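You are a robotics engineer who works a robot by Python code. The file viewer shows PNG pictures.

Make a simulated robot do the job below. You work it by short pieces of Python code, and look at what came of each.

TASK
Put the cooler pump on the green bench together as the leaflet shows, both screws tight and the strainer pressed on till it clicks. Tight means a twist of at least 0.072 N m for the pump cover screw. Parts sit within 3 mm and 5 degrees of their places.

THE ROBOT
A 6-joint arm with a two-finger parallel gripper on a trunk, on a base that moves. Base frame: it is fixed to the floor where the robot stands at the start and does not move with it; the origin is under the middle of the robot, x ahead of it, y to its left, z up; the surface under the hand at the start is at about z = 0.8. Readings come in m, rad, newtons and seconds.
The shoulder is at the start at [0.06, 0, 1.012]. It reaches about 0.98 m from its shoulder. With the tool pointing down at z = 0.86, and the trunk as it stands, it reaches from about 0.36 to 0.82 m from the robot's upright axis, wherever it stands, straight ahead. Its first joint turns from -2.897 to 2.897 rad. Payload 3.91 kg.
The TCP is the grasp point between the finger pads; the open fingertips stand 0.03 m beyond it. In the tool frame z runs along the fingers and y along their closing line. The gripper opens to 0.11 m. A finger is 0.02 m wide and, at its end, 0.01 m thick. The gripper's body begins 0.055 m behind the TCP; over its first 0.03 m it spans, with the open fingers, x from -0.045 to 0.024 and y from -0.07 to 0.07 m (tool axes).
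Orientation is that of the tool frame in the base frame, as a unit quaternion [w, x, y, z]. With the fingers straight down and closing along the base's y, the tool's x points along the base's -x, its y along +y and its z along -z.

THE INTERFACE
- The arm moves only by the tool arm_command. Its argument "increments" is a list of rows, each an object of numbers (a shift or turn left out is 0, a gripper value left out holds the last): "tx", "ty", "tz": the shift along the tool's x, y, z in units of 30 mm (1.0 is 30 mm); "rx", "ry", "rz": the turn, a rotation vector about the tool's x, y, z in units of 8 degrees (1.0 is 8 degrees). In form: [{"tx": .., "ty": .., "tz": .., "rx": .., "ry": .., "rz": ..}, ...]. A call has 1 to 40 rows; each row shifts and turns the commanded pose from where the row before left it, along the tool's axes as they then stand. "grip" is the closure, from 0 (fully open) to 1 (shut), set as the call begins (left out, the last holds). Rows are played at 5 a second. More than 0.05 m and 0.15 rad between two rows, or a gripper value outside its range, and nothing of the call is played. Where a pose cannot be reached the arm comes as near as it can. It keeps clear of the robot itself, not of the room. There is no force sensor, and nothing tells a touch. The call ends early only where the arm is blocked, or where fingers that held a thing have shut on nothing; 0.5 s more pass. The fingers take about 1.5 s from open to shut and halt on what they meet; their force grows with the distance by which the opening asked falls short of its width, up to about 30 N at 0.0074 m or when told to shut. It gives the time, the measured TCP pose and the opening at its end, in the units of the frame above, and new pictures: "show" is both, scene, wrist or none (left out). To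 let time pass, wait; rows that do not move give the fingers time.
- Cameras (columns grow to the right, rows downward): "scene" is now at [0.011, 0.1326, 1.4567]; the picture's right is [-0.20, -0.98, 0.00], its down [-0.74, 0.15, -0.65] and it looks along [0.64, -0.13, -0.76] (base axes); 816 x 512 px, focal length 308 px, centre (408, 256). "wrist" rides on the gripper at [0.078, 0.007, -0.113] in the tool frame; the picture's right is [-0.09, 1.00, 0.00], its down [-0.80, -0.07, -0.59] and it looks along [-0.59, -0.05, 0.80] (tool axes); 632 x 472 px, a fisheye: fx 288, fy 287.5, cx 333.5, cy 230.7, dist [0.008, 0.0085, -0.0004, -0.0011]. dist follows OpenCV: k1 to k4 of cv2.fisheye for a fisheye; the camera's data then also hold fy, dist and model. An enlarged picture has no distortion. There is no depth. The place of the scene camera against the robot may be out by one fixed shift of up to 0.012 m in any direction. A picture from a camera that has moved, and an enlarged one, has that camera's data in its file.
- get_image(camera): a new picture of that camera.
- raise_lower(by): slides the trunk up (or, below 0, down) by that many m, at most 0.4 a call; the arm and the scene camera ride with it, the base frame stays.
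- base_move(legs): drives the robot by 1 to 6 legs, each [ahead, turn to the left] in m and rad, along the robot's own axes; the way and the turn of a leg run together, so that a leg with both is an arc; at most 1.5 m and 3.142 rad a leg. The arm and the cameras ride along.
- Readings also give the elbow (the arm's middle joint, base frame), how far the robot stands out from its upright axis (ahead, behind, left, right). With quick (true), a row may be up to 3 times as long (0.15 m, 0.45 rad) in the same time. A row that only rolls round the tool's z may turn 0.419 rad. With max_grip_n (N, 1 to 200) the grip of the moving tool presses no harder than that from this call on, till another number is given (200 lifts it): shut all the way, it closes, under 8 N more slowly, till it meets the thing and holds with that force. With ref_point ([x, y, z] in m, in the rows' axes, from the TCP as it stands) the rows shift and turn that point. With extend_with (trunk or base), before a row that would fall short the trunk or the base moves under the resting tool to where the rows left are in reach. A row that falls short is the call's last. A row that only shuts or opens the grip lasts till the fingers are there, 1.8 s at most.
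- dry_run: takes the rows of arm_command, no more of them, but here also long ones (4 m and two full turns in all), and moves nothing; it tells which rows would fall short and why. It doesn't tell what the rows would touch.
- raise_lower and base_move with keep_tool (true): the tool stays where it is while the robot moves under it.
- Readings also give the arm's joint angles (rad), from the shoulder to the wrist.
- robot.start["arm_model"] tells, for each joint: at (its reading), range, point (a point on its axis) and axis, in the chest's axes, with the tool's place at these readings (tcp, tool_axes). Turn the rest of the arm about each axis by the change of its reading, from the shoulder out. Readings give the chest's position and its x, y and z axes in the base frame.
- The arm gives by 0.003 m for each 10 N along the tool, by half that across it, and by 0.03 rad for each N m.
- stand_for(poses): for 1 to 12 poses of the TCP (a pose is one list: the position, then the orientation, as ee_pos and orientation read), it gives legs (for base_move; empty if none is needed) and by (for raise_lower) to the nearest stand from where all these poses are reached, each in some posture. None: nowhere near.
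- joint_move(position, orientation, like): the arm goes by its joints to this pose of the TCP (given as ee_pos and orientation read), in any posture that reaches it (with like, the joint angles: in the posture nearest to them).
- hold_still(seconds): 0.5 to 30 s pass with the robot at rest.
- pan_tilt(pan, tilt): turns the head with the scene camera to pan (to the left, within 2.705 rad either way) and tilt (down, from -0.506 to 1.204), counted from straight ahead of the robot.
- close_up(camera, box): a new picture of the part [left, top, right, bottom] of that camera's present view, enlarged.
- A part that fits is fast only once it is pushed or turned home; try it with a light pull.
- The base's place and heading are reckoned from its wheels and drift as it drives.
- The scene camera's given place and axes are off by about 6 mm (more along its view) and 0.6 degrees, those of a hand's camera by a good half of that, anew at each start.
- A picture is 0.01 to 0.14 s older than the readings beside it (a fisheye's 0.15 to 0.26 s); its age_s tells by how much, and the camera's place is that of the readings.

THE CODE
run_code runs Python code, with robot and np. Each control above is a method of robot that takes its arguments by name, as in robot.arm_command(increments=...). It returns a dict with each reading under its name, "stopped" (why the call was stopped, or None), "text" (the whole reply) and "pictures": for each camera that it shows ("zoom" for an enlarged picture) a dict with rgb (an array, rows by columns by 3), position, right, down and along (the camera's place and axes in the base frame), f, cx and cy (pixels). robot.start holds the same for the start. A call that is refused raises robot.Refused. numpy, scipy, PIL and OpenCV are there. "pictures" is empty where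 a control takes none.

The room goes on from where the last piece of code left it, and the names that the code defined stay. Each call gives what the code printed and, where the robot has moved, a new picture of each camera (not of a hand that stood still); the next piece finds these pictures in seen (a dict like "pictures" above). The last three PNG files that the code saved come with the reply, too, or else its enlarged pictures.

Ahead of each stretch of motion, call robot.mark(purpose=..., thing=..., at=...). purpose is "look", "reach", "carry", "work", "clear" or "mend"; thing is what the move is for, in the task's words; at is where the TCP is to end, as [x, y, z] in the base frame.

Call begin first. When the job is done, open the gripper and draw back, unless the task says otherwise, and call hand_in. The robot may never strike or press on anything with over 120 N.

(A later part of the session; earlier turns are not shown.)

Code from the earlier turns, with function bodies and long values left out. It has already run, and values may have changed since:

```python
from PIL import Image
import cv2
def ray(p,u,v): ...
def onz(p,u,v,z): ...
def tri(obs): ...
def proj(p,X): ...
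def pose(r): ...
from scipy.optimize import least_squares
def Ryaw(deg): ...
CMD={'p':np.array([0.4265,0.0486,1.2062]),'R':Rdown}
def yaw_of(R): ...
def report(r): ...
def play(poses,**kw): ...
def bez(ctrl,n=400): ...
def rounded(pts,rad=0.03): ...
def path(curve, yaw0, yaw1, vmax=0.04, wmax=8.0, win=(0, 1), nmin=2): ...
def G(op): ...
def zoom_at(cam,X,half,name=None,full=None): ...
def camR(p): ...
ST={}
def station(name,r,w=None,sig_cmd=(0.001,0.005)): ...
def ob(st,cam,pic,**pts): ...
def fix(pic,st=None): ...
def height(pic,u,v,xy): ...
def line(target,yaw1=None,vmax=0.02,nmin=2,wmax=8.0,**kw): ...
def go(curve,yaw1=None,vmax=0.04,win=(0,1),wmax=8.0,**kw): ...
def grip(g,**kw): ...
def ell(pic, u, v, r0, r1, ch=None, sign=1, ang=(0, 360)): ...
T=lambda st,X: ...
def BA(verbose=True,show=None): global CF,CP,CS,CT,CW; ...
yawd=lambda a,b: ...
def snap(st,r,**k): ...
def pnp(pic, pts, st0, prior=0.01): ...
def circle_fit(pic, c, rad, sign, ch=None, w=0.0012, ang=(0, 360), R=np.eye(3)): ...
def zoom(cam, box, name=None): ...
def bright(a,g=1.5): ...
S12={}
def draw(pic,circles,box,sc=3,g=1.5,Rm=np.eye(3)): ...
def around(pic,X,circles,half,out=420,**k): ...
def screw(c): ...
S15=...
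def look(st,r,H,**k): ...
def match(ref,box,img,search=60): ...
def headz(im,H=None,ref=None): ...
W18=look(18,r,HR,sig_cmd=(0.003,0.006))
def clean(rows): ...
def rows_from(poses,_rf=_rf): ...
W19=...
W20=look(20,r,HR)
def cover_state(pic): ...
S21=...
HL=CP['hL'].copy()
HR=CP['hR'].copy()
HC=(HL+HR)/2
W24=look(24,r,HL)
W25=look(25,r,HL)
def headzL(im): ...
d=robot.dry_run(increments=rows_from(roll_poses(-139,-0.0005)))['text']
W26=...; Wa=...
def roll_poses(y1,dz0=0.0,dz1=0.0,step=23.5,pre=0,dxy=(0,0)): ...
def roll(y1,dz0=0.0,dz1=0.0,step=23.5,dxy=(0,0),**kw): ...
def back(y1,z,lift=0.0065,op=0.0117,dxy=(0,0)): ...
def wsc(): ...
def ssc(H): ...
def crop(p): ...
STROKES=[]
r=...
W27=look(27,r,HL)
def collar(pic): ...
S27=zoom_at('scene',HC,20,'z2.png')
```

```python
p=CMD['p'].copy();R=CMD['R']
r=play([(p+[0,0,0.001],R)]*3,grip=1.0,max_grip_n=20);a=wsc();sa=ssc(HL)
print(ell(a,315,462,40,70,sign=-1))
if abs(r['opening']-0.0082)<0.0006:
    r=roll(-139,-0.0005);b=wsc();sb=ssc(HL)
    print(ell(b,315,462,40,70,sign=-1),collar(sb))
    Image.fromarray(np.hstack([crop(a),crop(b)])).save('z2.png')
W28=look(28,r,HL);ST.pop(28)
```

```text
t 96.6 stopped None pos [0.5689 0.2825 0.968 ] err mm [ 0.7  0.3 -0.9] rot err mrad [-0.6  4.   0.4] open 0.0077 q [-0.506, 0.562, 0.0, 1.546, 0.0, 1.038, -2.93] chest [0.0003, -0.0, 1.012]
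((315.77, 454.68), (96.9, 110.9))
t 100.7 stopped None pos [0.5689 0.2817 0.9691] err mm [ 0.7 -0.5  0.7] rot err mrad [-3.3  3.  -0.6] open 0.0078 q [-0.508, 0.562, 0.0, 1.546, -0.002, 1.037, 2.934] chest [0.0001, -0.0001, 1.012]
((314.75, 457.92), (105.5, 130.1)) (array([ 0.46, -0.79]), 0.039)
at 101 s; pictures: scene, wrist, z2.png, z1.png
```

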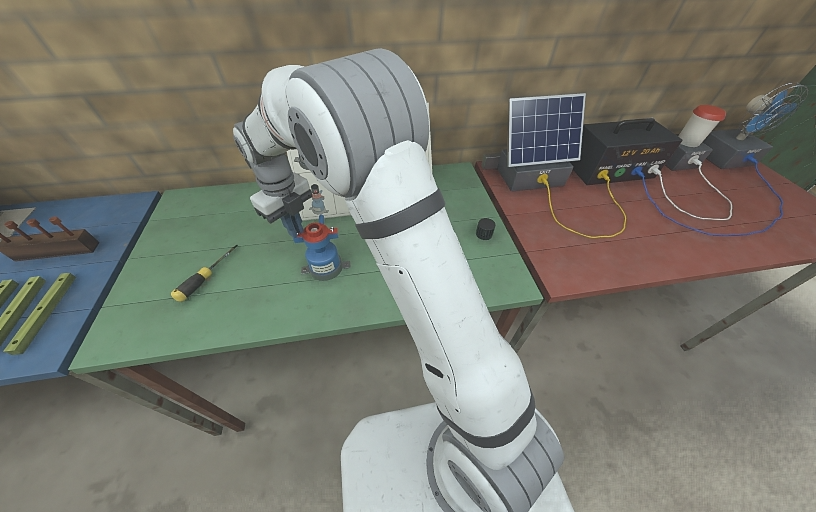

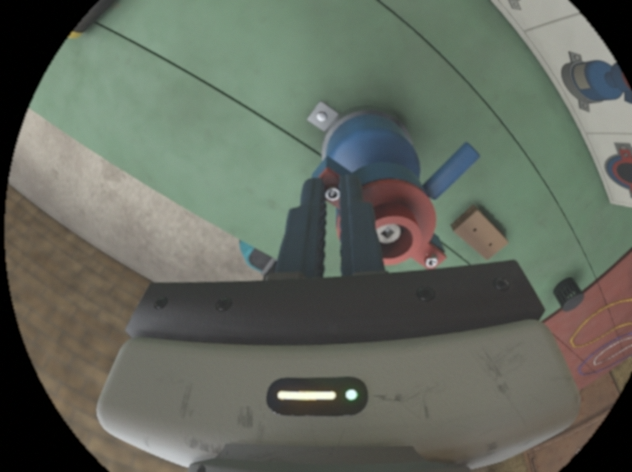

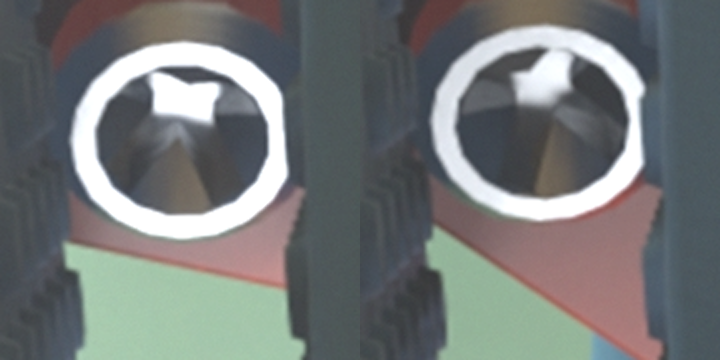

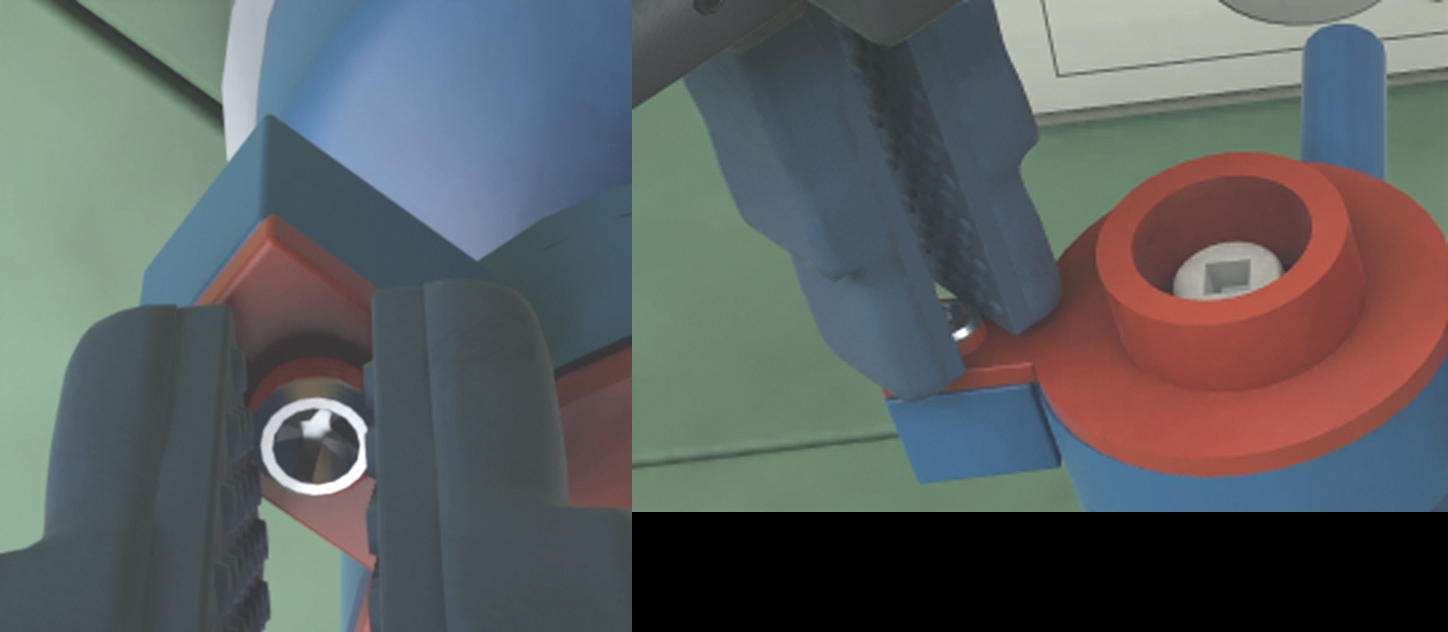

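```python
r=back(190,0.9680)
W29=look(29,r,HL);ST.pop(29);headzL(W29['S']);print(collar(W29['S']))
r=grip(1.0,max_grip_n=200);a=wsc();sa=ssc(HL)
print(ell(a,315,455,42,64,sign=-1))
Image.fromarray(np.hstack([crop(W29['sc']),crop(a)])).save('z2.png')
Image.fromarray(np.hstack([cv2.resize(bright(s['rgb'][270:400,250:380],1.5),None,fx=4,fy=4,interpolation=cv2.INTER_CUBIC) for s in (W27['S'],W29['S'])])).save('z3.png')
```

```text
t 101.3 stopped None pos [0.5691 0.2818 0.9688] err mm [ 0.9 -0.4  0.4] rot err mrad [-3.3  3.  -0.6] open 0.0115 q [-0.508, 0.562, 0.0, 1.546, -0.002, 1.037, 2.934] chest [0.0001, -0.0001, 1.012]
t 104.9 stopped None pos [0.5692 0.2821 0.9667] err mm [ 1.  -0.1 -1.3] rot err mrad [-0.2  2.  -0.3] open 0.0115 q [-0.506, 0.564, 0.0, 1.548, 0.0, 1.033, -2.81] chest [0.0002, -0.0, 1.012]
head [316.0529 316.1949] 0.811 [0.5679 0.2817 0.9409] vs cmd -27.08
(array([ 0.48, -0.89]), 0.034)
t 105.7 stopped None pos [0.5692 0.2824 0.9664] err mm [ 1.   0.2 -1.6] rot err mrad [-0.2  2.  -0.3] open 0.008 q [-0.506, 0.564, 0.0, 1.548, 0.0, 1.033, -2.81] chest [0.0001, -0.0, 1.012]
((315.24, 461.72), (97.3, 111.6))
at 106 s; pictures: scene, wrist, z1.png, z2.png, z3.png
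```

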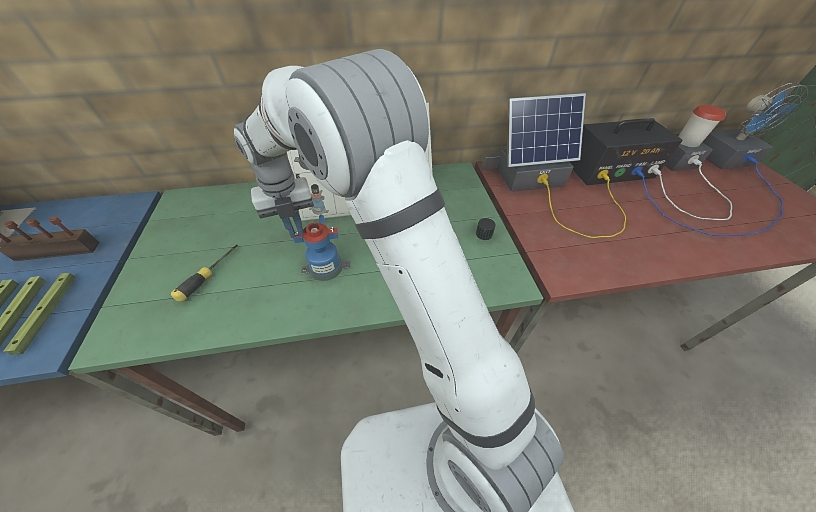

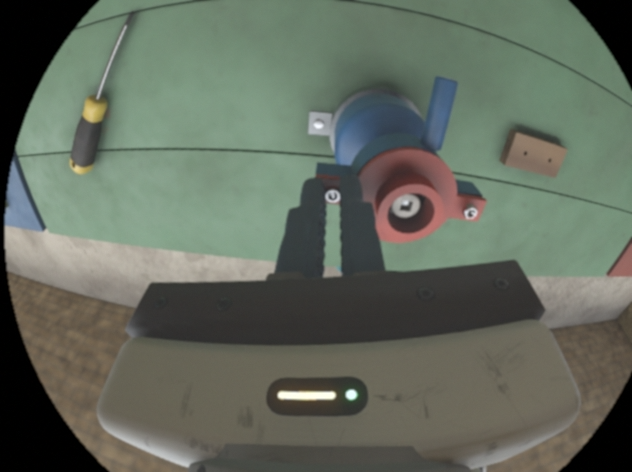

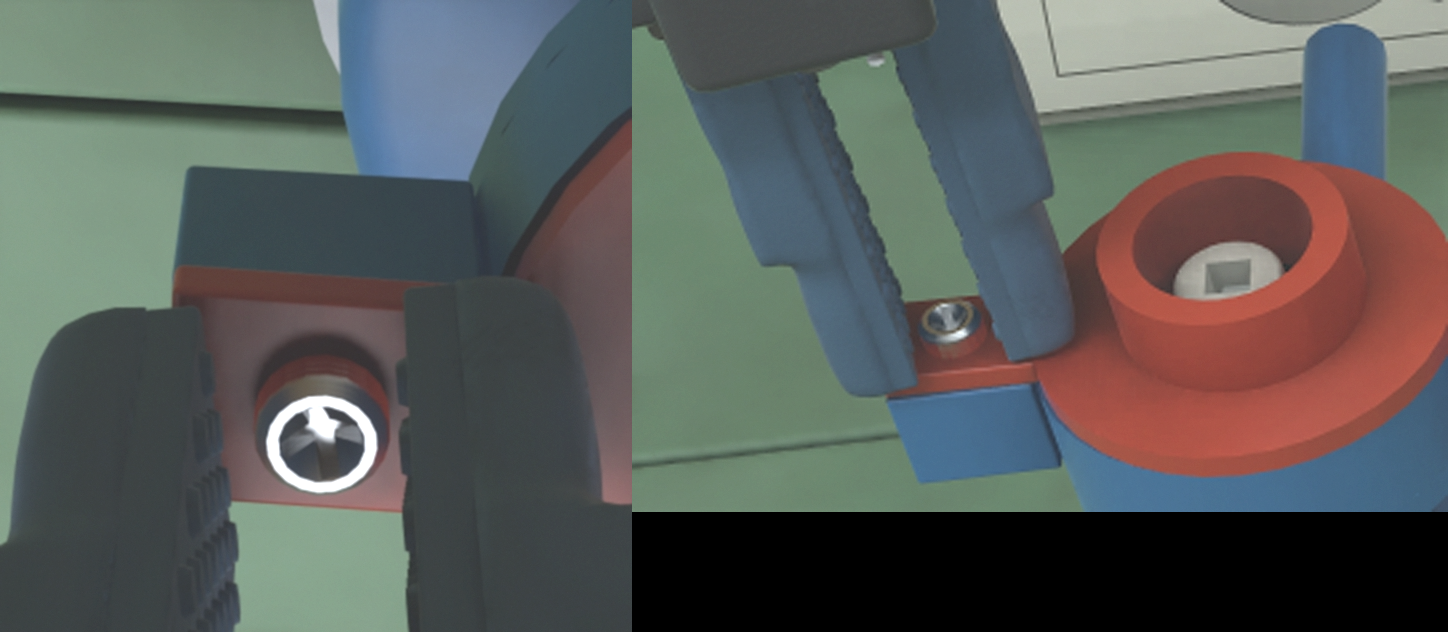

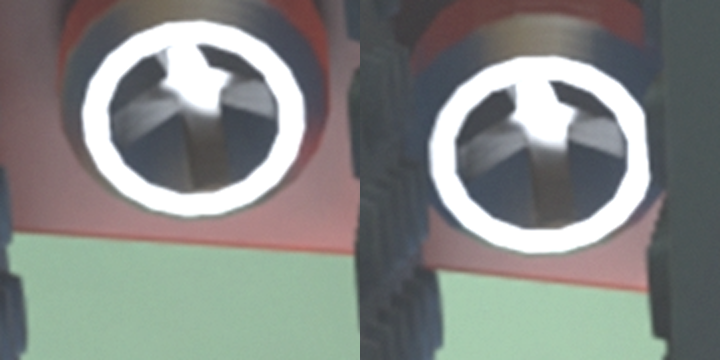

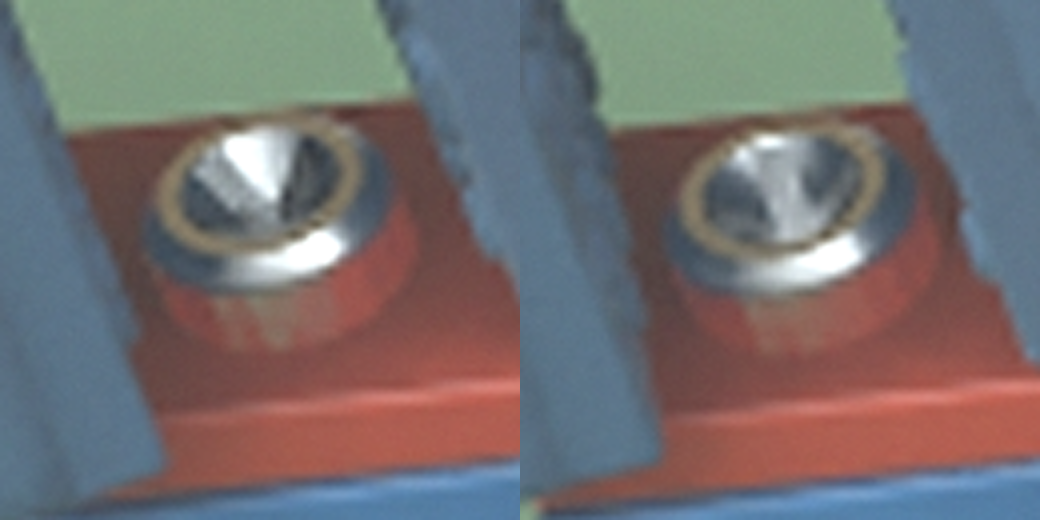

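```python
a29=a
r=roll(150,0.0,step=12);b=wsc()
r=robot.hold_still(seconds=0.5);report(r);c=wsc()
print(ell(b,315,460,42,64,sign=-1),ell(c,315,460,42,64,sign=-1))
Image.fromarray(np.hstack([crop(a),crop(b),crop(c)])).save('z2.png')
W30=look(30,r,HL);ST.pop(30)
```

```text
t 107.5 stopped None pos [0.5688 0.2822 0.9665] err mm [ 0.6  0.  -1.5] rot err mrad [-1.4  2.4 -2.2] open 0.0078 q [-0.506, 0.562, 0.0, 1.55, 0.0, 1.031, -2.11] chest [0.0003, -0.0, 1.012]
t 108.0 stopped None pos [0.5688 0.2822 0.9666] err mm [ 0.6  0.  -1.4] rot err mrad [-3.3  3.  -2.2] open 0.0078 q [-0.506, 0.562, 0.0, 1.55, 0.0, 1.033, -2.11] chest [0.0004, 0.0001, 1.012]
((315.46, 456.67), (97.5, 111.8)) ((315.55, 456.84), (97.5, 111.7))
at 108 s; pictures: scene, wrist, z2.png, z1.png
```

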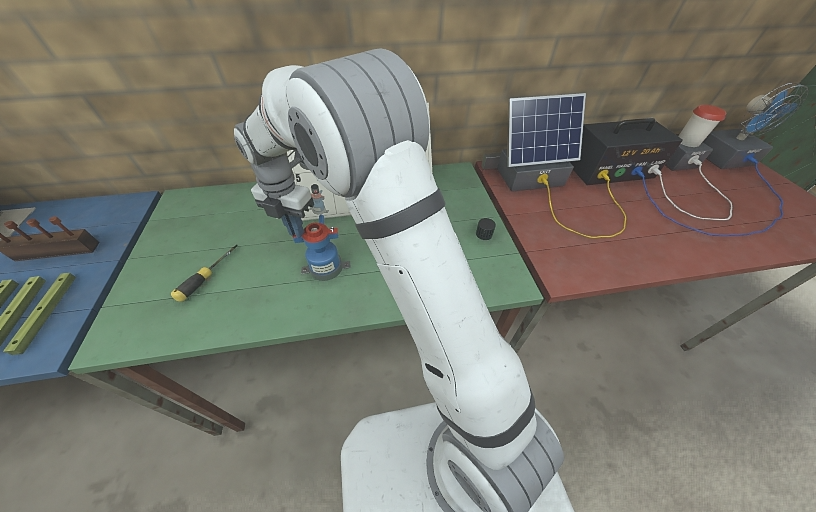

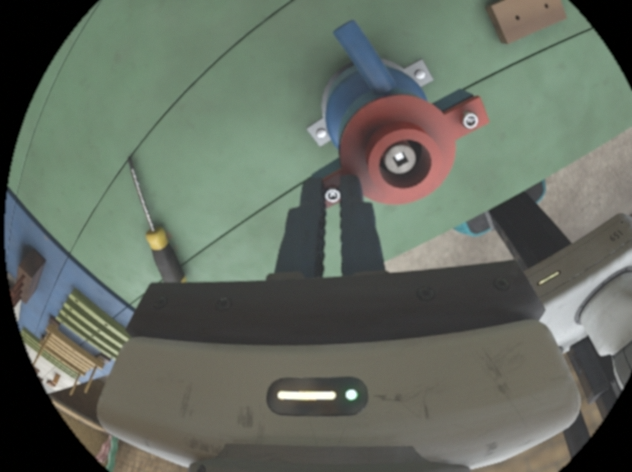

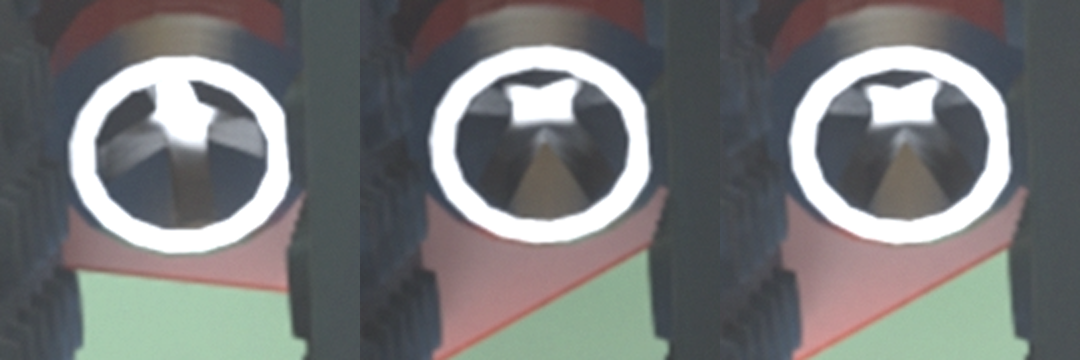

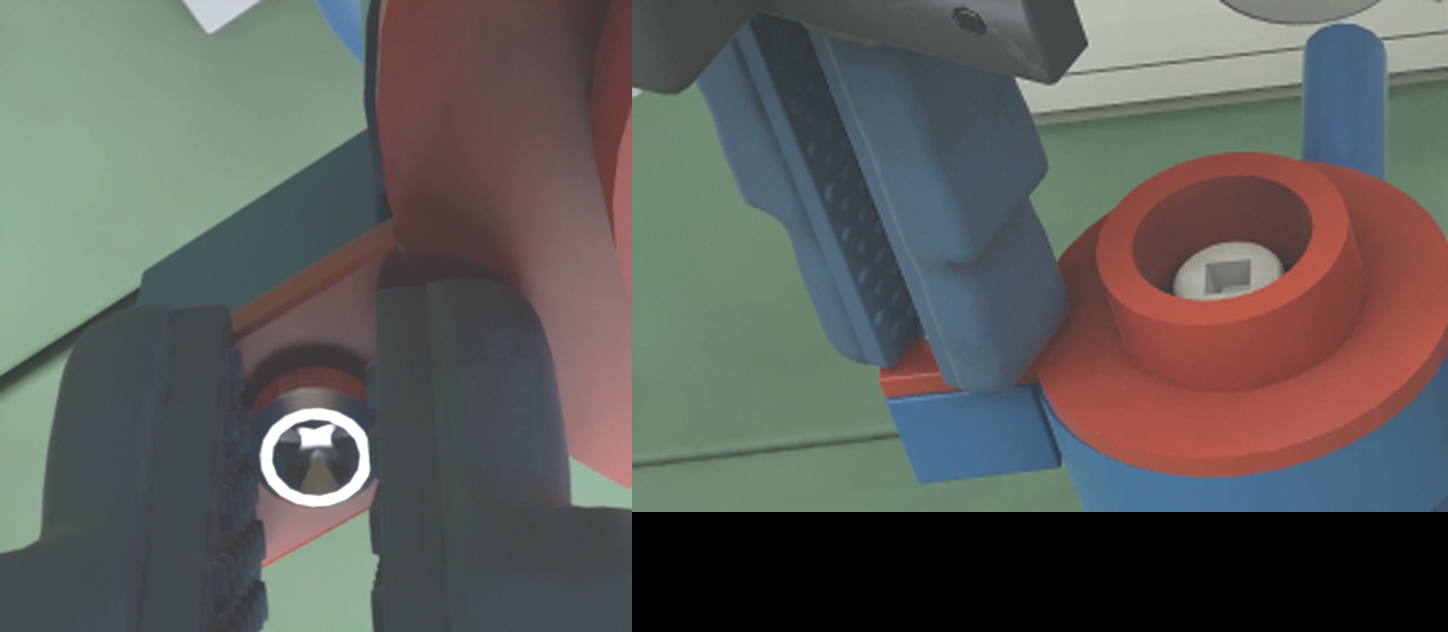

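```python
def rectify(pic,uv,zt=0.0265,half=0.0045,n=300):
    w=fix(pic,'tool');c=onz(w,*uv,zt);g=np.linspace(-half,half,n);Y,X=np.meshgrid(g,-g)
    P=c+np.stack([X.ravel(),Y.ravel(),0*X.ravel()],1);m=proj(w,P).astype(np.float32)
    return cv2.remap(bright(pic['rgb'],1.6),m[:,0].reshape(n,n),m[:,1].reshape(n,n),cv2.INTER_CUBIC)
def rot(im,deg): 
    n=im.shape[0];return cv2.warpAffine(im,cv2.getRotationMatrix2D(((n-1)/2,(n-1)/2),deg,1),(n,n),flags=cv2.INTER_CUBIC)
e28=ell(W28['sc'],315,446,42,62,sign=-1);print(e28)
ims=[rot(rectify(W28['sc'],e28[0],n=420),-139+360-190),rot(rectify(a29,(315.24,461.72),n=420),0),rot(rectify(c,(315.55,456.84),n=420),150-190)]
Image.fromarray(np.hstack(ims)).save('z2.png')
zoom('wrist',[440,90,500,150],'z3.png');
Sx=zoom_at('scene',HC,20,'z1.png')
```

```text
((315.62, 445.88), (96.7, 110.4))
at 108 s; pictures: z2.png, z3.png, z1.png
```

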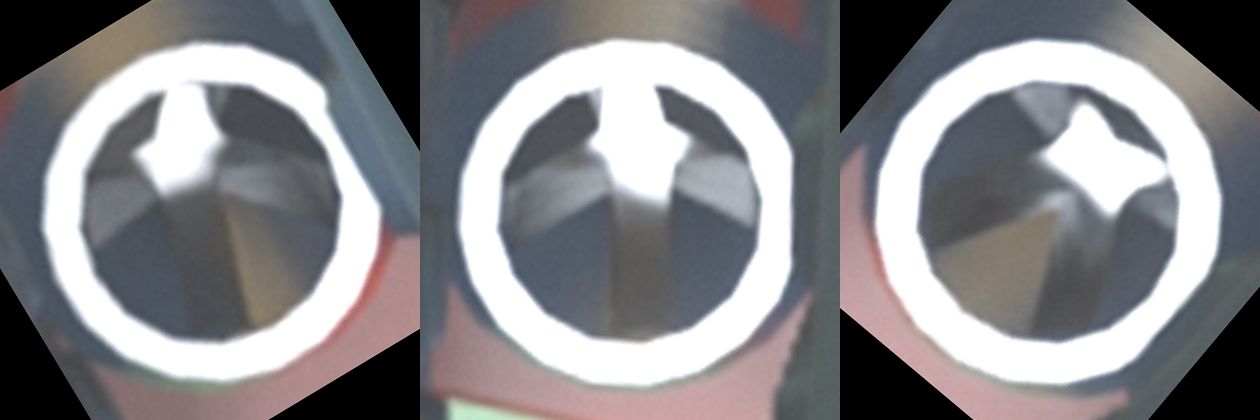

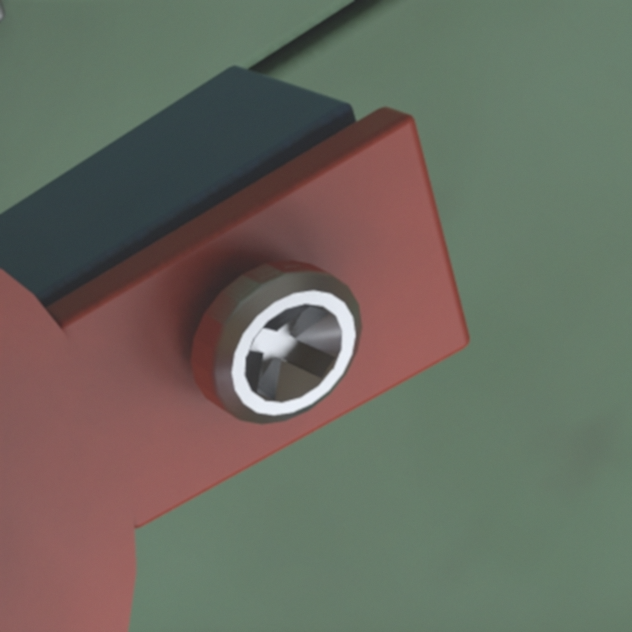

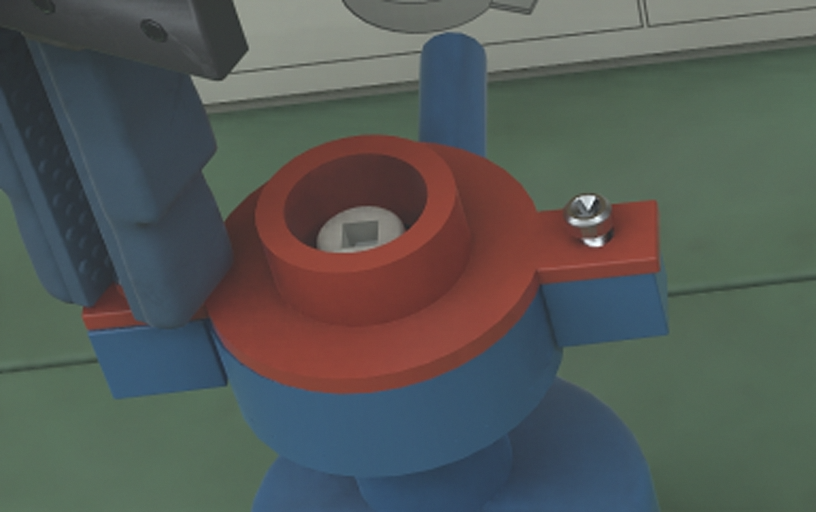

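```python
s0=ssc(HL);w0=wsc()
r=line(CMD['p']+[0,0,0.004],vmax=0.002)
s1=ssc(HL);w1=wsc()
print(match(s0['rgb'],(270,220,400,300),s1['rgb'],50),ell(w0,315,456,42,64,sign=-1),ell(w1,315,452,42,64,sign=-1))
Image.fromarray(np.hstack([crop(w0),crop(w1)])).save('z2.png')
Image.fromarray(np.hstack([s0['rgb'][:,:600],s1['rgb'][:,:600]])).save('z1.png')
```

```text
t 109.0 stopped None pos [0.5689 0.2823 0.9666] err mm [ 0.7  0.1 -5.4] rot err mrad [-2.8  4.9 -2.2] open 0.0078 q [-0.508, 0.562, 0.0, 1.546, -0.002, 1.038, -2.108] chest [0.0014, 0.0003, 1.0123]
(array([-1.9127, -1.2097]), 0.989) ((315.56, 456.89), (97.6, 111.7)) ((315.7, 456.64), (97.5, 111.7))
at 109 s; pictures: scene, wrist, z2.png, z1.png
```

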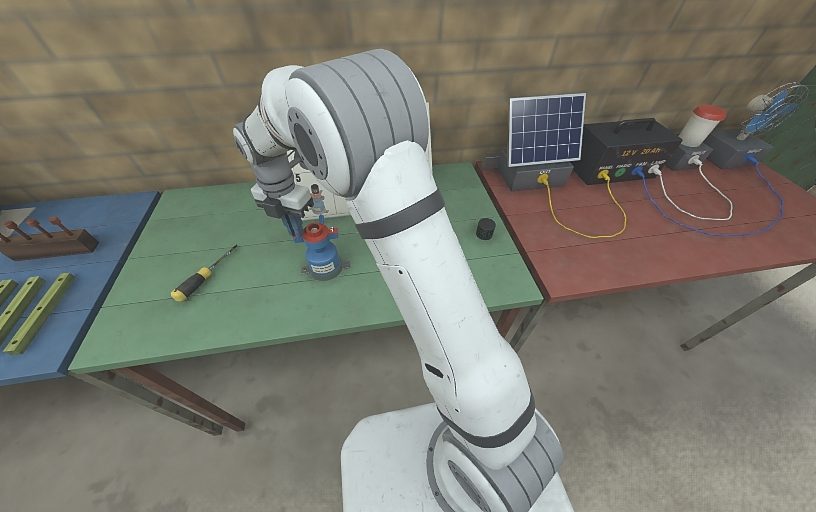

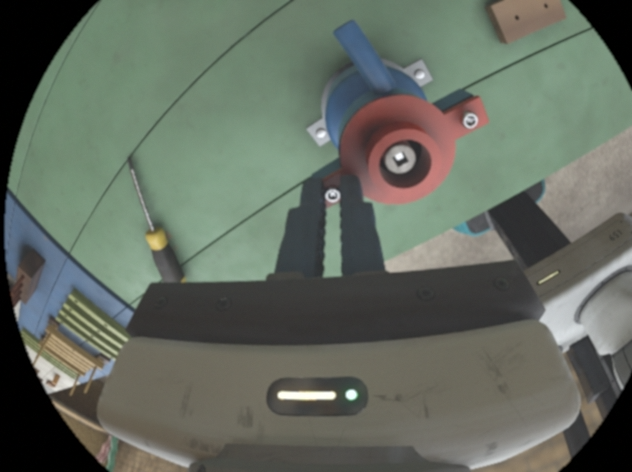

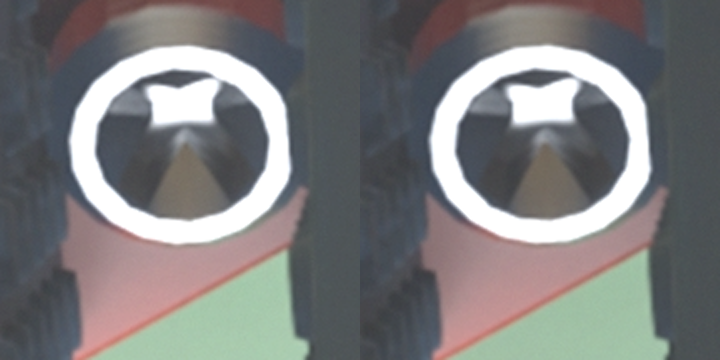

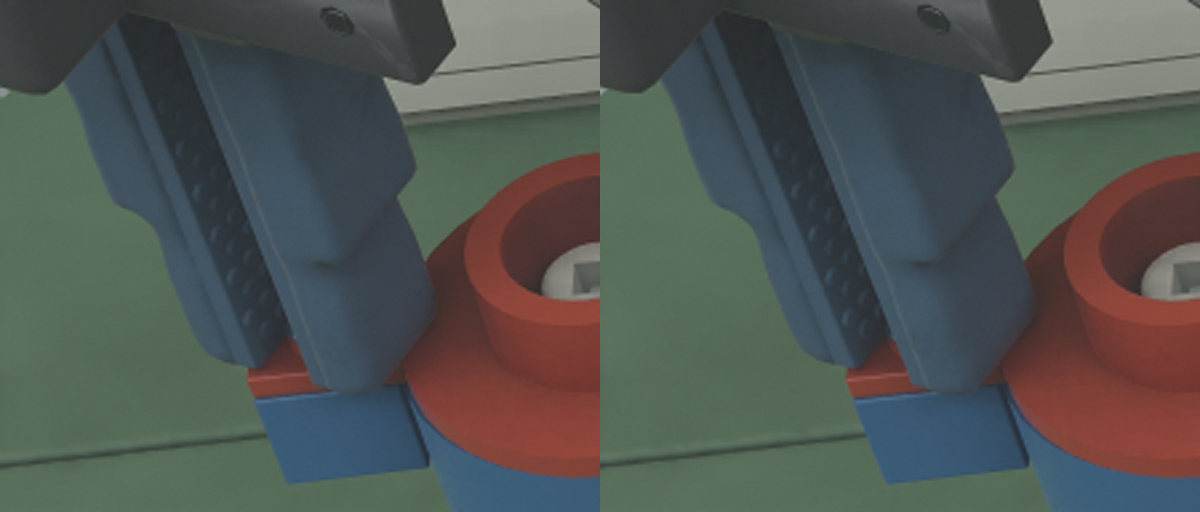

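```python
r=line(CMD['p']+[0,0,0.0035],vmax=0.002)
s2=ssc(HL);w2=wsc()
print(match(s0['rgb'],(270,220,400,300),s2['rgb'],50),match(s0['rgb'],(480,160,700,330),s2['rgb'],20),ell(w2,315,452,42,64,sign=-1))
Image.fromarray(np.hstack([crop(w0),crop(w2)])).save('z2.png')
```

```text
t 110.0 stopped stopped in row 2: the held thing left the tool; the commanded pose is now the measured one pos [0.5682 0.2809 0.9769] err mm [ 0.  -1.3  1.4] rot err mrad [-0.  -0.  -0.3] open 0.0 q [-0.506, 0.552, 0.0, 1.539, 0.0, 1.049, -2.11] chest [0.0011, 0.0002, 1.0126]
time_s: 110.0
ee_pos: [0.5682, 0.2809, 0.9769]
orientation: [0.0, 0.966, -0.259, 0.0]
opening: 0.0
joint angles: [-0.506, 0.552, 0.0, 1.539, 0.0, 1.049, -2.11]
elbow: [0.2734, 0.1159, 1.3339]
joints allow a turn about the tool's z of: [5.061, -0.873]
trunk travel left (down, up): [-0.438, 0.172]
robot x, y, heading: [0.0003, -0.0013, -0.0]
stands out: [0.659, 0.26, 0.343, 0.263]
chest position: [0.0011, 0.0002, 1.0126]
chest axes: [[1.0, 0.0, -0.0005], [0.0, 1.0, -0.0001], [0.0005, 0.0001, 1.0]]
head pan, tilt: [-0.197, 0.862]
stopped in row 2: the held thing left the tool; the commanded pose is now the measured one
(array([-48.6668, -50.    ]), 0.833) (array([0.7843, 1.3816]), 0.989) ((315.85, 448.99), (101.7, 116.9))
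at 110 s; pictures: scene, wrist, z2.png
```

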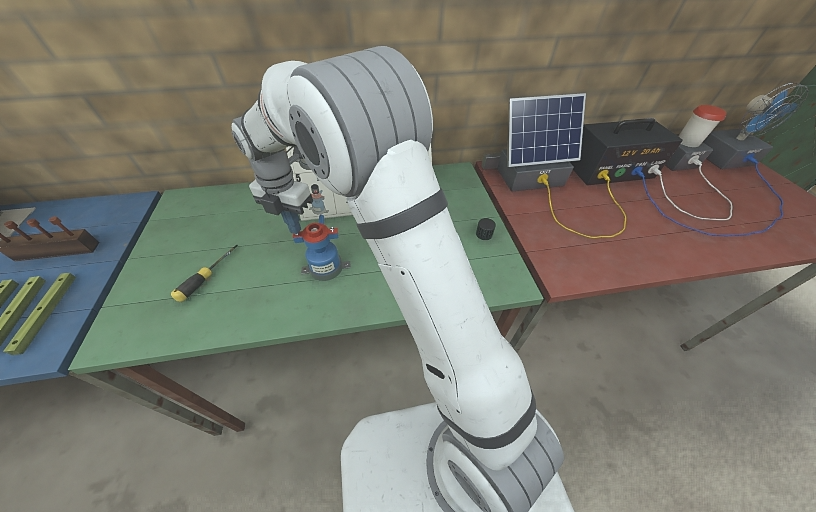

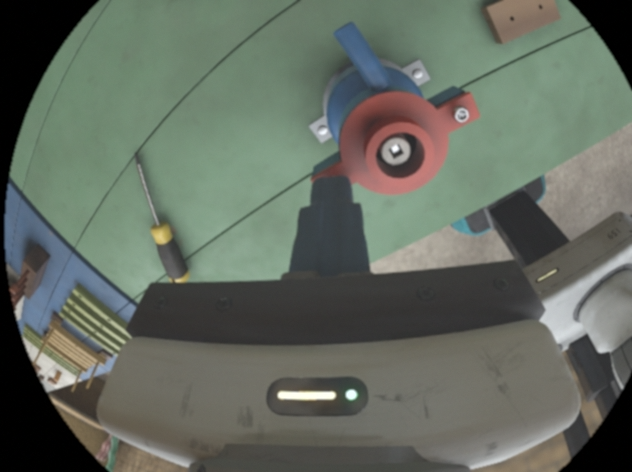

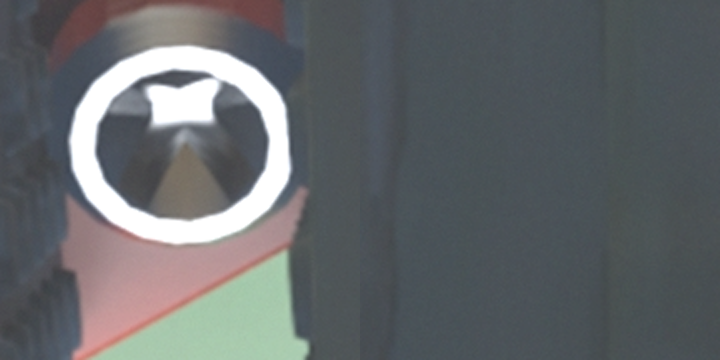

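```python
CMD['p'],CMD['R']=pose(r);CMD['yaw']=yaw_of(CMD['R']);print(CMD)
Sx=zoom_at('scene',HC,20,'z1.png');print(Sx['position'],Sx['along'],S27['position'],S27['along'],S12['body']['position'],S12['body']['along'])
print(match(S12['body']['rgb'],(600,290,690,360),Sx['rgb'],20),match(S12['body']['rgb'],(600,290,690,360),S27['rgb'],20))
s=fix(S27)
RN=onz(s,660,258,0.9359);RF=onz(s,656,201,0.9359);print('right end',(RN+RF)/2-HC,'before',(CP['mRN']+CP['mRF'])/2-HC,'lug',(CP['eRN']+CP['eRF'])/2-HC)
print(collar(S27),collar(Sx))
Image.fromarray(cv2.resize(bright(Sx['rgb'][150:370,50:700],1.5),None,fx=2,fy=2,interpolation=cv2.INTER_CUBIC)).save('z2.png')
```

```text
{'p': array([0.5682, 0.2809, 0.9769]), 'R': Rotation.from_matrix(array([[ 0.8659, -0.5003,  0.    ],
                            [-0.5003, -0.8659, -0.    ],
                            [ 0.    ,  0.    , -1.    ]])), 'yaw': np.float64(149.98217264668264)}
[0.0116 0.1327 1.4568] [ 0.6377 -0.1279 -0.7596] [0.011  0.1326 1.4567] [ 0.638  -0.1279 -0.7593] [0.0113 0.1327 1.4566] [ 0.6378 -0.1279 -0.7595]
(array([0.6659, 1.027 ]), 0.988) (array([-0.0486,  0.0339]), 0.988)
right end [-0.0018 -0.0532  0.0034] before [-0.0007 -0.0523  0.0035] lug [-0.0011 -0.0512 -0.    ]
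(array([ 0.54, -0.86]), 0.03) (array([ 0.17, -0.98]), 0.033)
at 110 s; pictures: z1.png, z2.png
```

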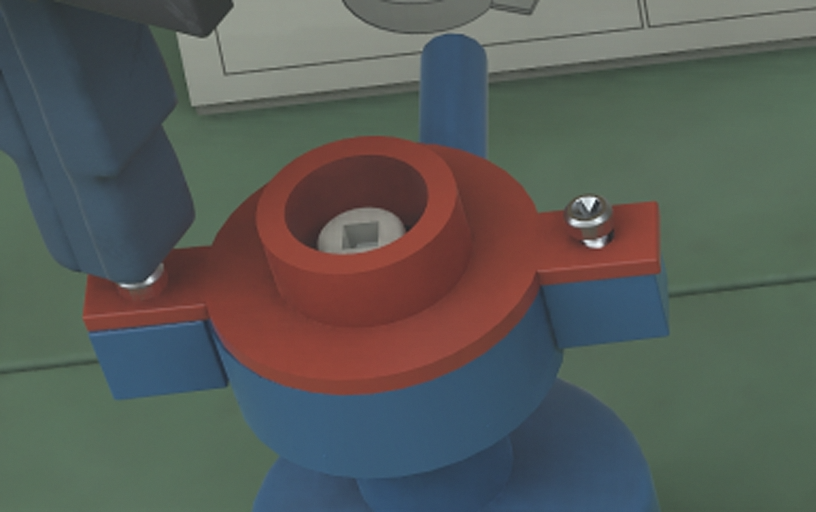

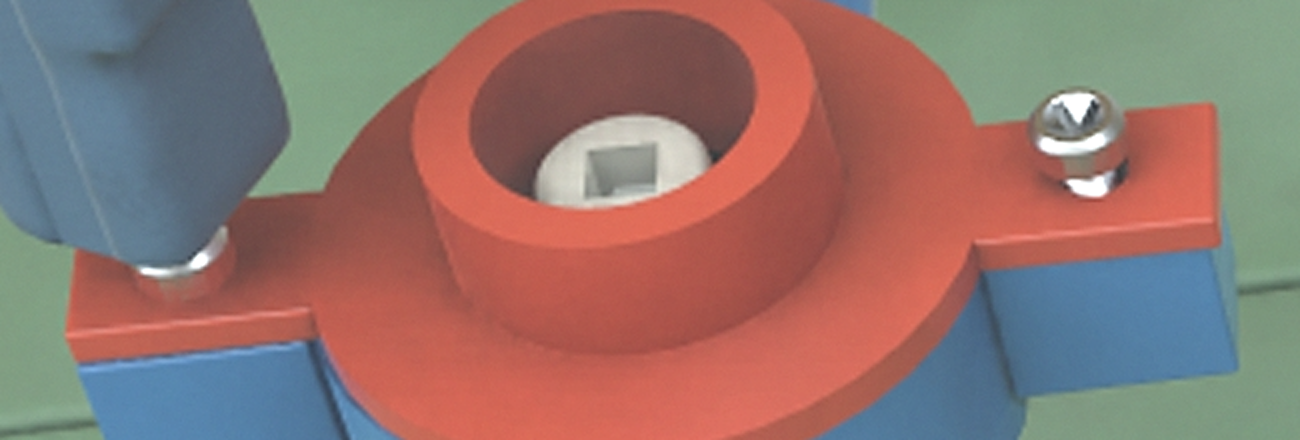

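```python
p=CMD['p'].copy();tgt=np.array([0.5663,0.2000,0.977])
robot.mark(purpose='reach',thing='first pump cover screw',at=[0.5663,0.2,0.9688])
cv=bez([p,p+[0,0,0.028],tgt+[0,0,0.028],tgt])
PP=path(cv,CMD['yaw'],187,win=(0.05,0.9),vmax=0.016);print(np.array([np.r_[a,yaw_of(b)] for a,b in PP]))
r=go(cv,187,win=(0.05,0.9),vmax=0.016,grip=G(0.0117))
W31=look(31,r,HR);ST.pop(31);headz(W31['S'])
e=ell(W31['sc'],312,400,40,70,sign=-1);print(e)
```

```text
[[   0.5682    0.2806    0.98    149.9822]
 [   0.5681    0.2759    0.9877  153.1768]
 [   0.5678    0.2631    0.9947  159.5448]
 [   0.5674    0.2481    0.9976  166.2449]
 [   0.5671    0.2328    0.9976  172.945 ]
 [   0.5667    0.2177    0.9947  179.645 ]
 [   0.5664    0.205     0.9878 -173.993 ]
 [   0.5663    0.2003    0.98   -173.    ]
 [   0.5663    0.2       0.977  -173.    ]]
t 112.3 stopped None pos [0.5663 0.2021 0.9779] err mm [0.  2.1 0.9] rot err mrad [ 1.9  2.1 -2.1] open 0.0119 q [-0.377, 0.469, 0.0, 1.679, 0.002, 0.995, -2.885] chest [-0.0006, 0.0003, 1.0113]
head [448.2028 290.4325] 0.761 [0.5658 0.1998 0.9431] vs cmd -33.89
((327.5, 402.02), (95.0, 110.8))
at 112 s; pictures: scene, wrist, z1.png
```

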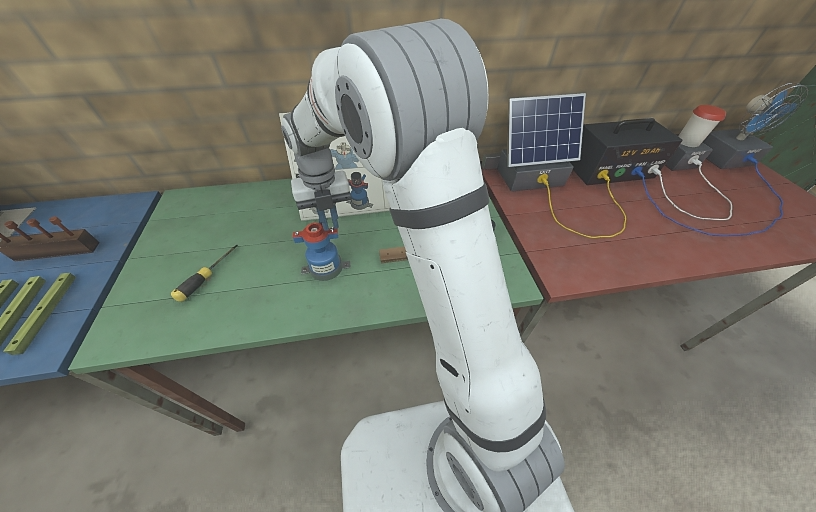

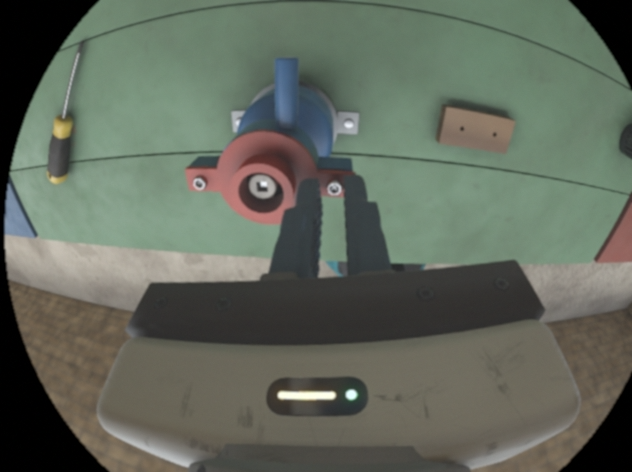

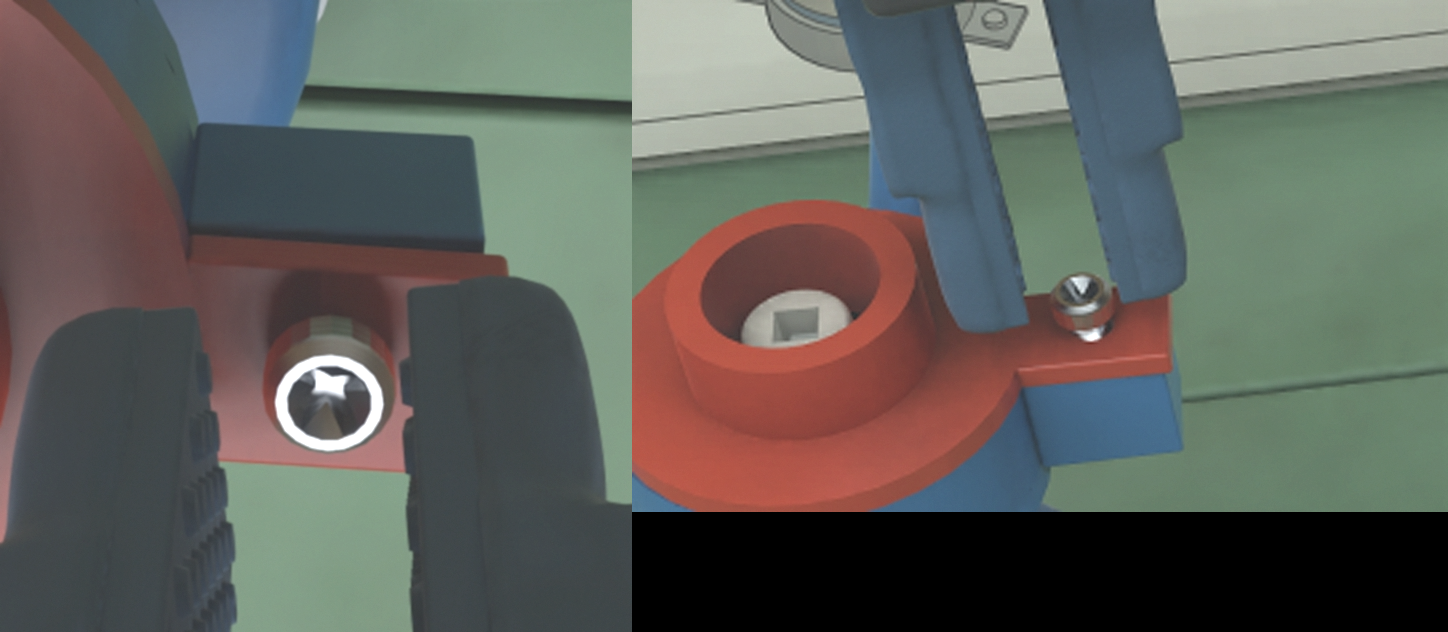

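```python
def tcp_est(Wd,tips,head_uv,head,R,op):
    s=fix(Wd['S'])
    def f(x):
        p=CMD['p']+x
        e=[proj(s,p+R.apply([-(0.01+CF[0]),sy*(op/2+CF[1]),0.03+CF[2]]))[0]-uv for sy,uv in zip((-1,1),tips)]
        e.append((proj(fix(Wd['sc'],(p,R.as_matrix())),head)[0]-head_uv)*0.7)
        return np.concatenate(e)
    o=least_squares(f,np.zeros(3),x_scale=1e-3);print('tcp-cmd',(o.x*1000).round(2),o.fun.round(1));return o.x
H1=np.array([0.5661,0.2000,0.9429])
x=tcp_est(W31,[(1028-632,324),(1124-632,303)],e[0],H1,CMD['R'],0.0119)
tgt=np.array([H1[0]-x[0],H1[1]-x[1],0.9692-max(x[2],-0.0003)])
print(tgt)
r=line(tgt,vmax=0.006)
robot.mark(purpose='work',thing='first pump cover screw',at=CMD['p'].round(4).tolist())
STR1=[]
for k in range(2):
    r=grip(1.0,max_grip_n=200);a=wsc();sa=ssc(HR)
    if abs(r['opening']-0.0081)>0.0006: print('odd');break
    r=roll(-146,-0.0005);b=wsc()
    if r['stopped'] or abs(r['opening']-0.0081)>0.0006: print('odd');break
    r=back(190,tgt[2]-0.0003*(k+1))
    s=ssc(HR);z=headz(s);STR1.append((a,b,s,sa))
    print(k,ell(a,315,464,42,66,sign=-1),ell(b,315,464,42,66,sign=-1),collar(s))
Image.fromarray(np.vstack([np.hstack([crop(t[i]) for t in STR1]) for i in (0,1)])).save('z2.png')
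W32=look(32,r,HR);ST.pop(32)
```

```text
tcp-cmd [0.02 0.97 0.18] [ 2.6 -0.7  0.2  0.2  2.  -0.2]
[0.5661 0.199  0.969 ]
t 113.2 stopped None pos [0.5675 0.2005 0.9677] err mm [ 1.4  1.5 -1.3] rot err mrad [ 1.9  2.1 -2.1] open 0.0119 q [-0.375, 0.476, 0.0, 1.689, 0.002, 0.976, -2.885] chest [-0.0006, 0.0002, 1.0113]
t 114.1 stopped None pos [0.5675 0.2004 0.9676] err mm [ 1.4  1.4 -1.4] rot err mrad [ 1.9  2.1 -2.1] open 0.0081 q [-0.375, 0.478, 0.0, 1.689, 0.002, 0.976, -2.885] chest [-0.0007, 0.0001, 1.0113]
t 117.7 stopped None pos [0.5666 0.2008 0.9676] err mm [ 0.5  1.8 -0.9] rot err mrad [0.  0.  1.4] open 0.0081 q [-0.375, 0.478, 0.0, 1.691, 0.002, 0.972, 2.923] chest [-0.0007, 0.0001, 1.0113]
t 118.5 stopped None pos [0.5668 0.2009 0.9674] err mm [ 0.7  1.9 -1.1] rot err mrad [0.  0.  1.4] open 0.0119 q [-0.375, 0.478, 0.0, 1.691, 0.002, 0.972, 2.923] chest [-0.0006, 0.0002, 1.0113]
t 122.3 stopped None pos [0.5673 0.2007 0.9685] err mm [ 1.2  1.7 -0.2] rot err mrad [-4.2  1.6 -0.3] open 0.0119 q [-0.379, 0.48, 0.0, 1.688, -0.003, 0.976, -2.936] chest [-0.0006, 0.0002, 1.0113]
head [447.3373 294.4033] 0.765 [0.5658 0.2001 0.9424] vs cmd -26.35
0 ((315.62, 467.97), (97.6, 112.1)) ((315.3, 466.89), (97.9, 112.0)) (array([ 0.45, -0.81]), 0.03)
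t 123.1 stopped None pos [0.5676 0.2003 0.9681] err mm [ 1.5  1.3 -0.6] rot err mrad [-4.2  1.6  1.7] open 0.0077 q [-0.379, 0.48, 0.0, 1.688, -0.005, 0.976, -2.937] chest [-0.0007, -0.0, 1.0113]
t 126.8 stopped None pos [0.5673 0.2017 0.9666] err mm [ 1.2  2.7 -1.6] rot err mrad [ 0.   0.  -0.5] open 0.0077 q [-0.377, 0.48, 0.0, 1.689, 0.0, 0.972, 2.927] chest [-0.0007, 0.0001, 1.0113]
t 127.4 stopped None pos [0.5673 0.2018 0.9666] err mm [ 1.2  2.8 -1.6] rot err mrad [ 0.   0.  -0.5] open 0.0119 q [-0.377, 0.482, 0.0, 1.689, 0.0, 0.972, 2.925] chest [-0.0007, 0.0002, 1.0113]
t 131.0 stopped None pos [0.5673 0.202  0.9667] err mm [ 1.2  3.  -1.7] rot err mrad [-4.  -0.3  1.7] open 0.0119 q [-0.379, 0.482, 0.0, 1.688, -0.005, 0.974, -2.936] chest [-0.0006, 0.0002, 1.0113]
head [449.136  297.7375] 0.857 [0.5658 0.1999 0.9416] vs cmd -26.78
1 ((316.32, 469.07), (111.6, 122.4)) ((316.0, 469.12), (110.5, 121.2)) (array([ 0.43, -0.86]), 0.037)
at 131 s; pictures: scene, wrist, z2.png, z1.png
```

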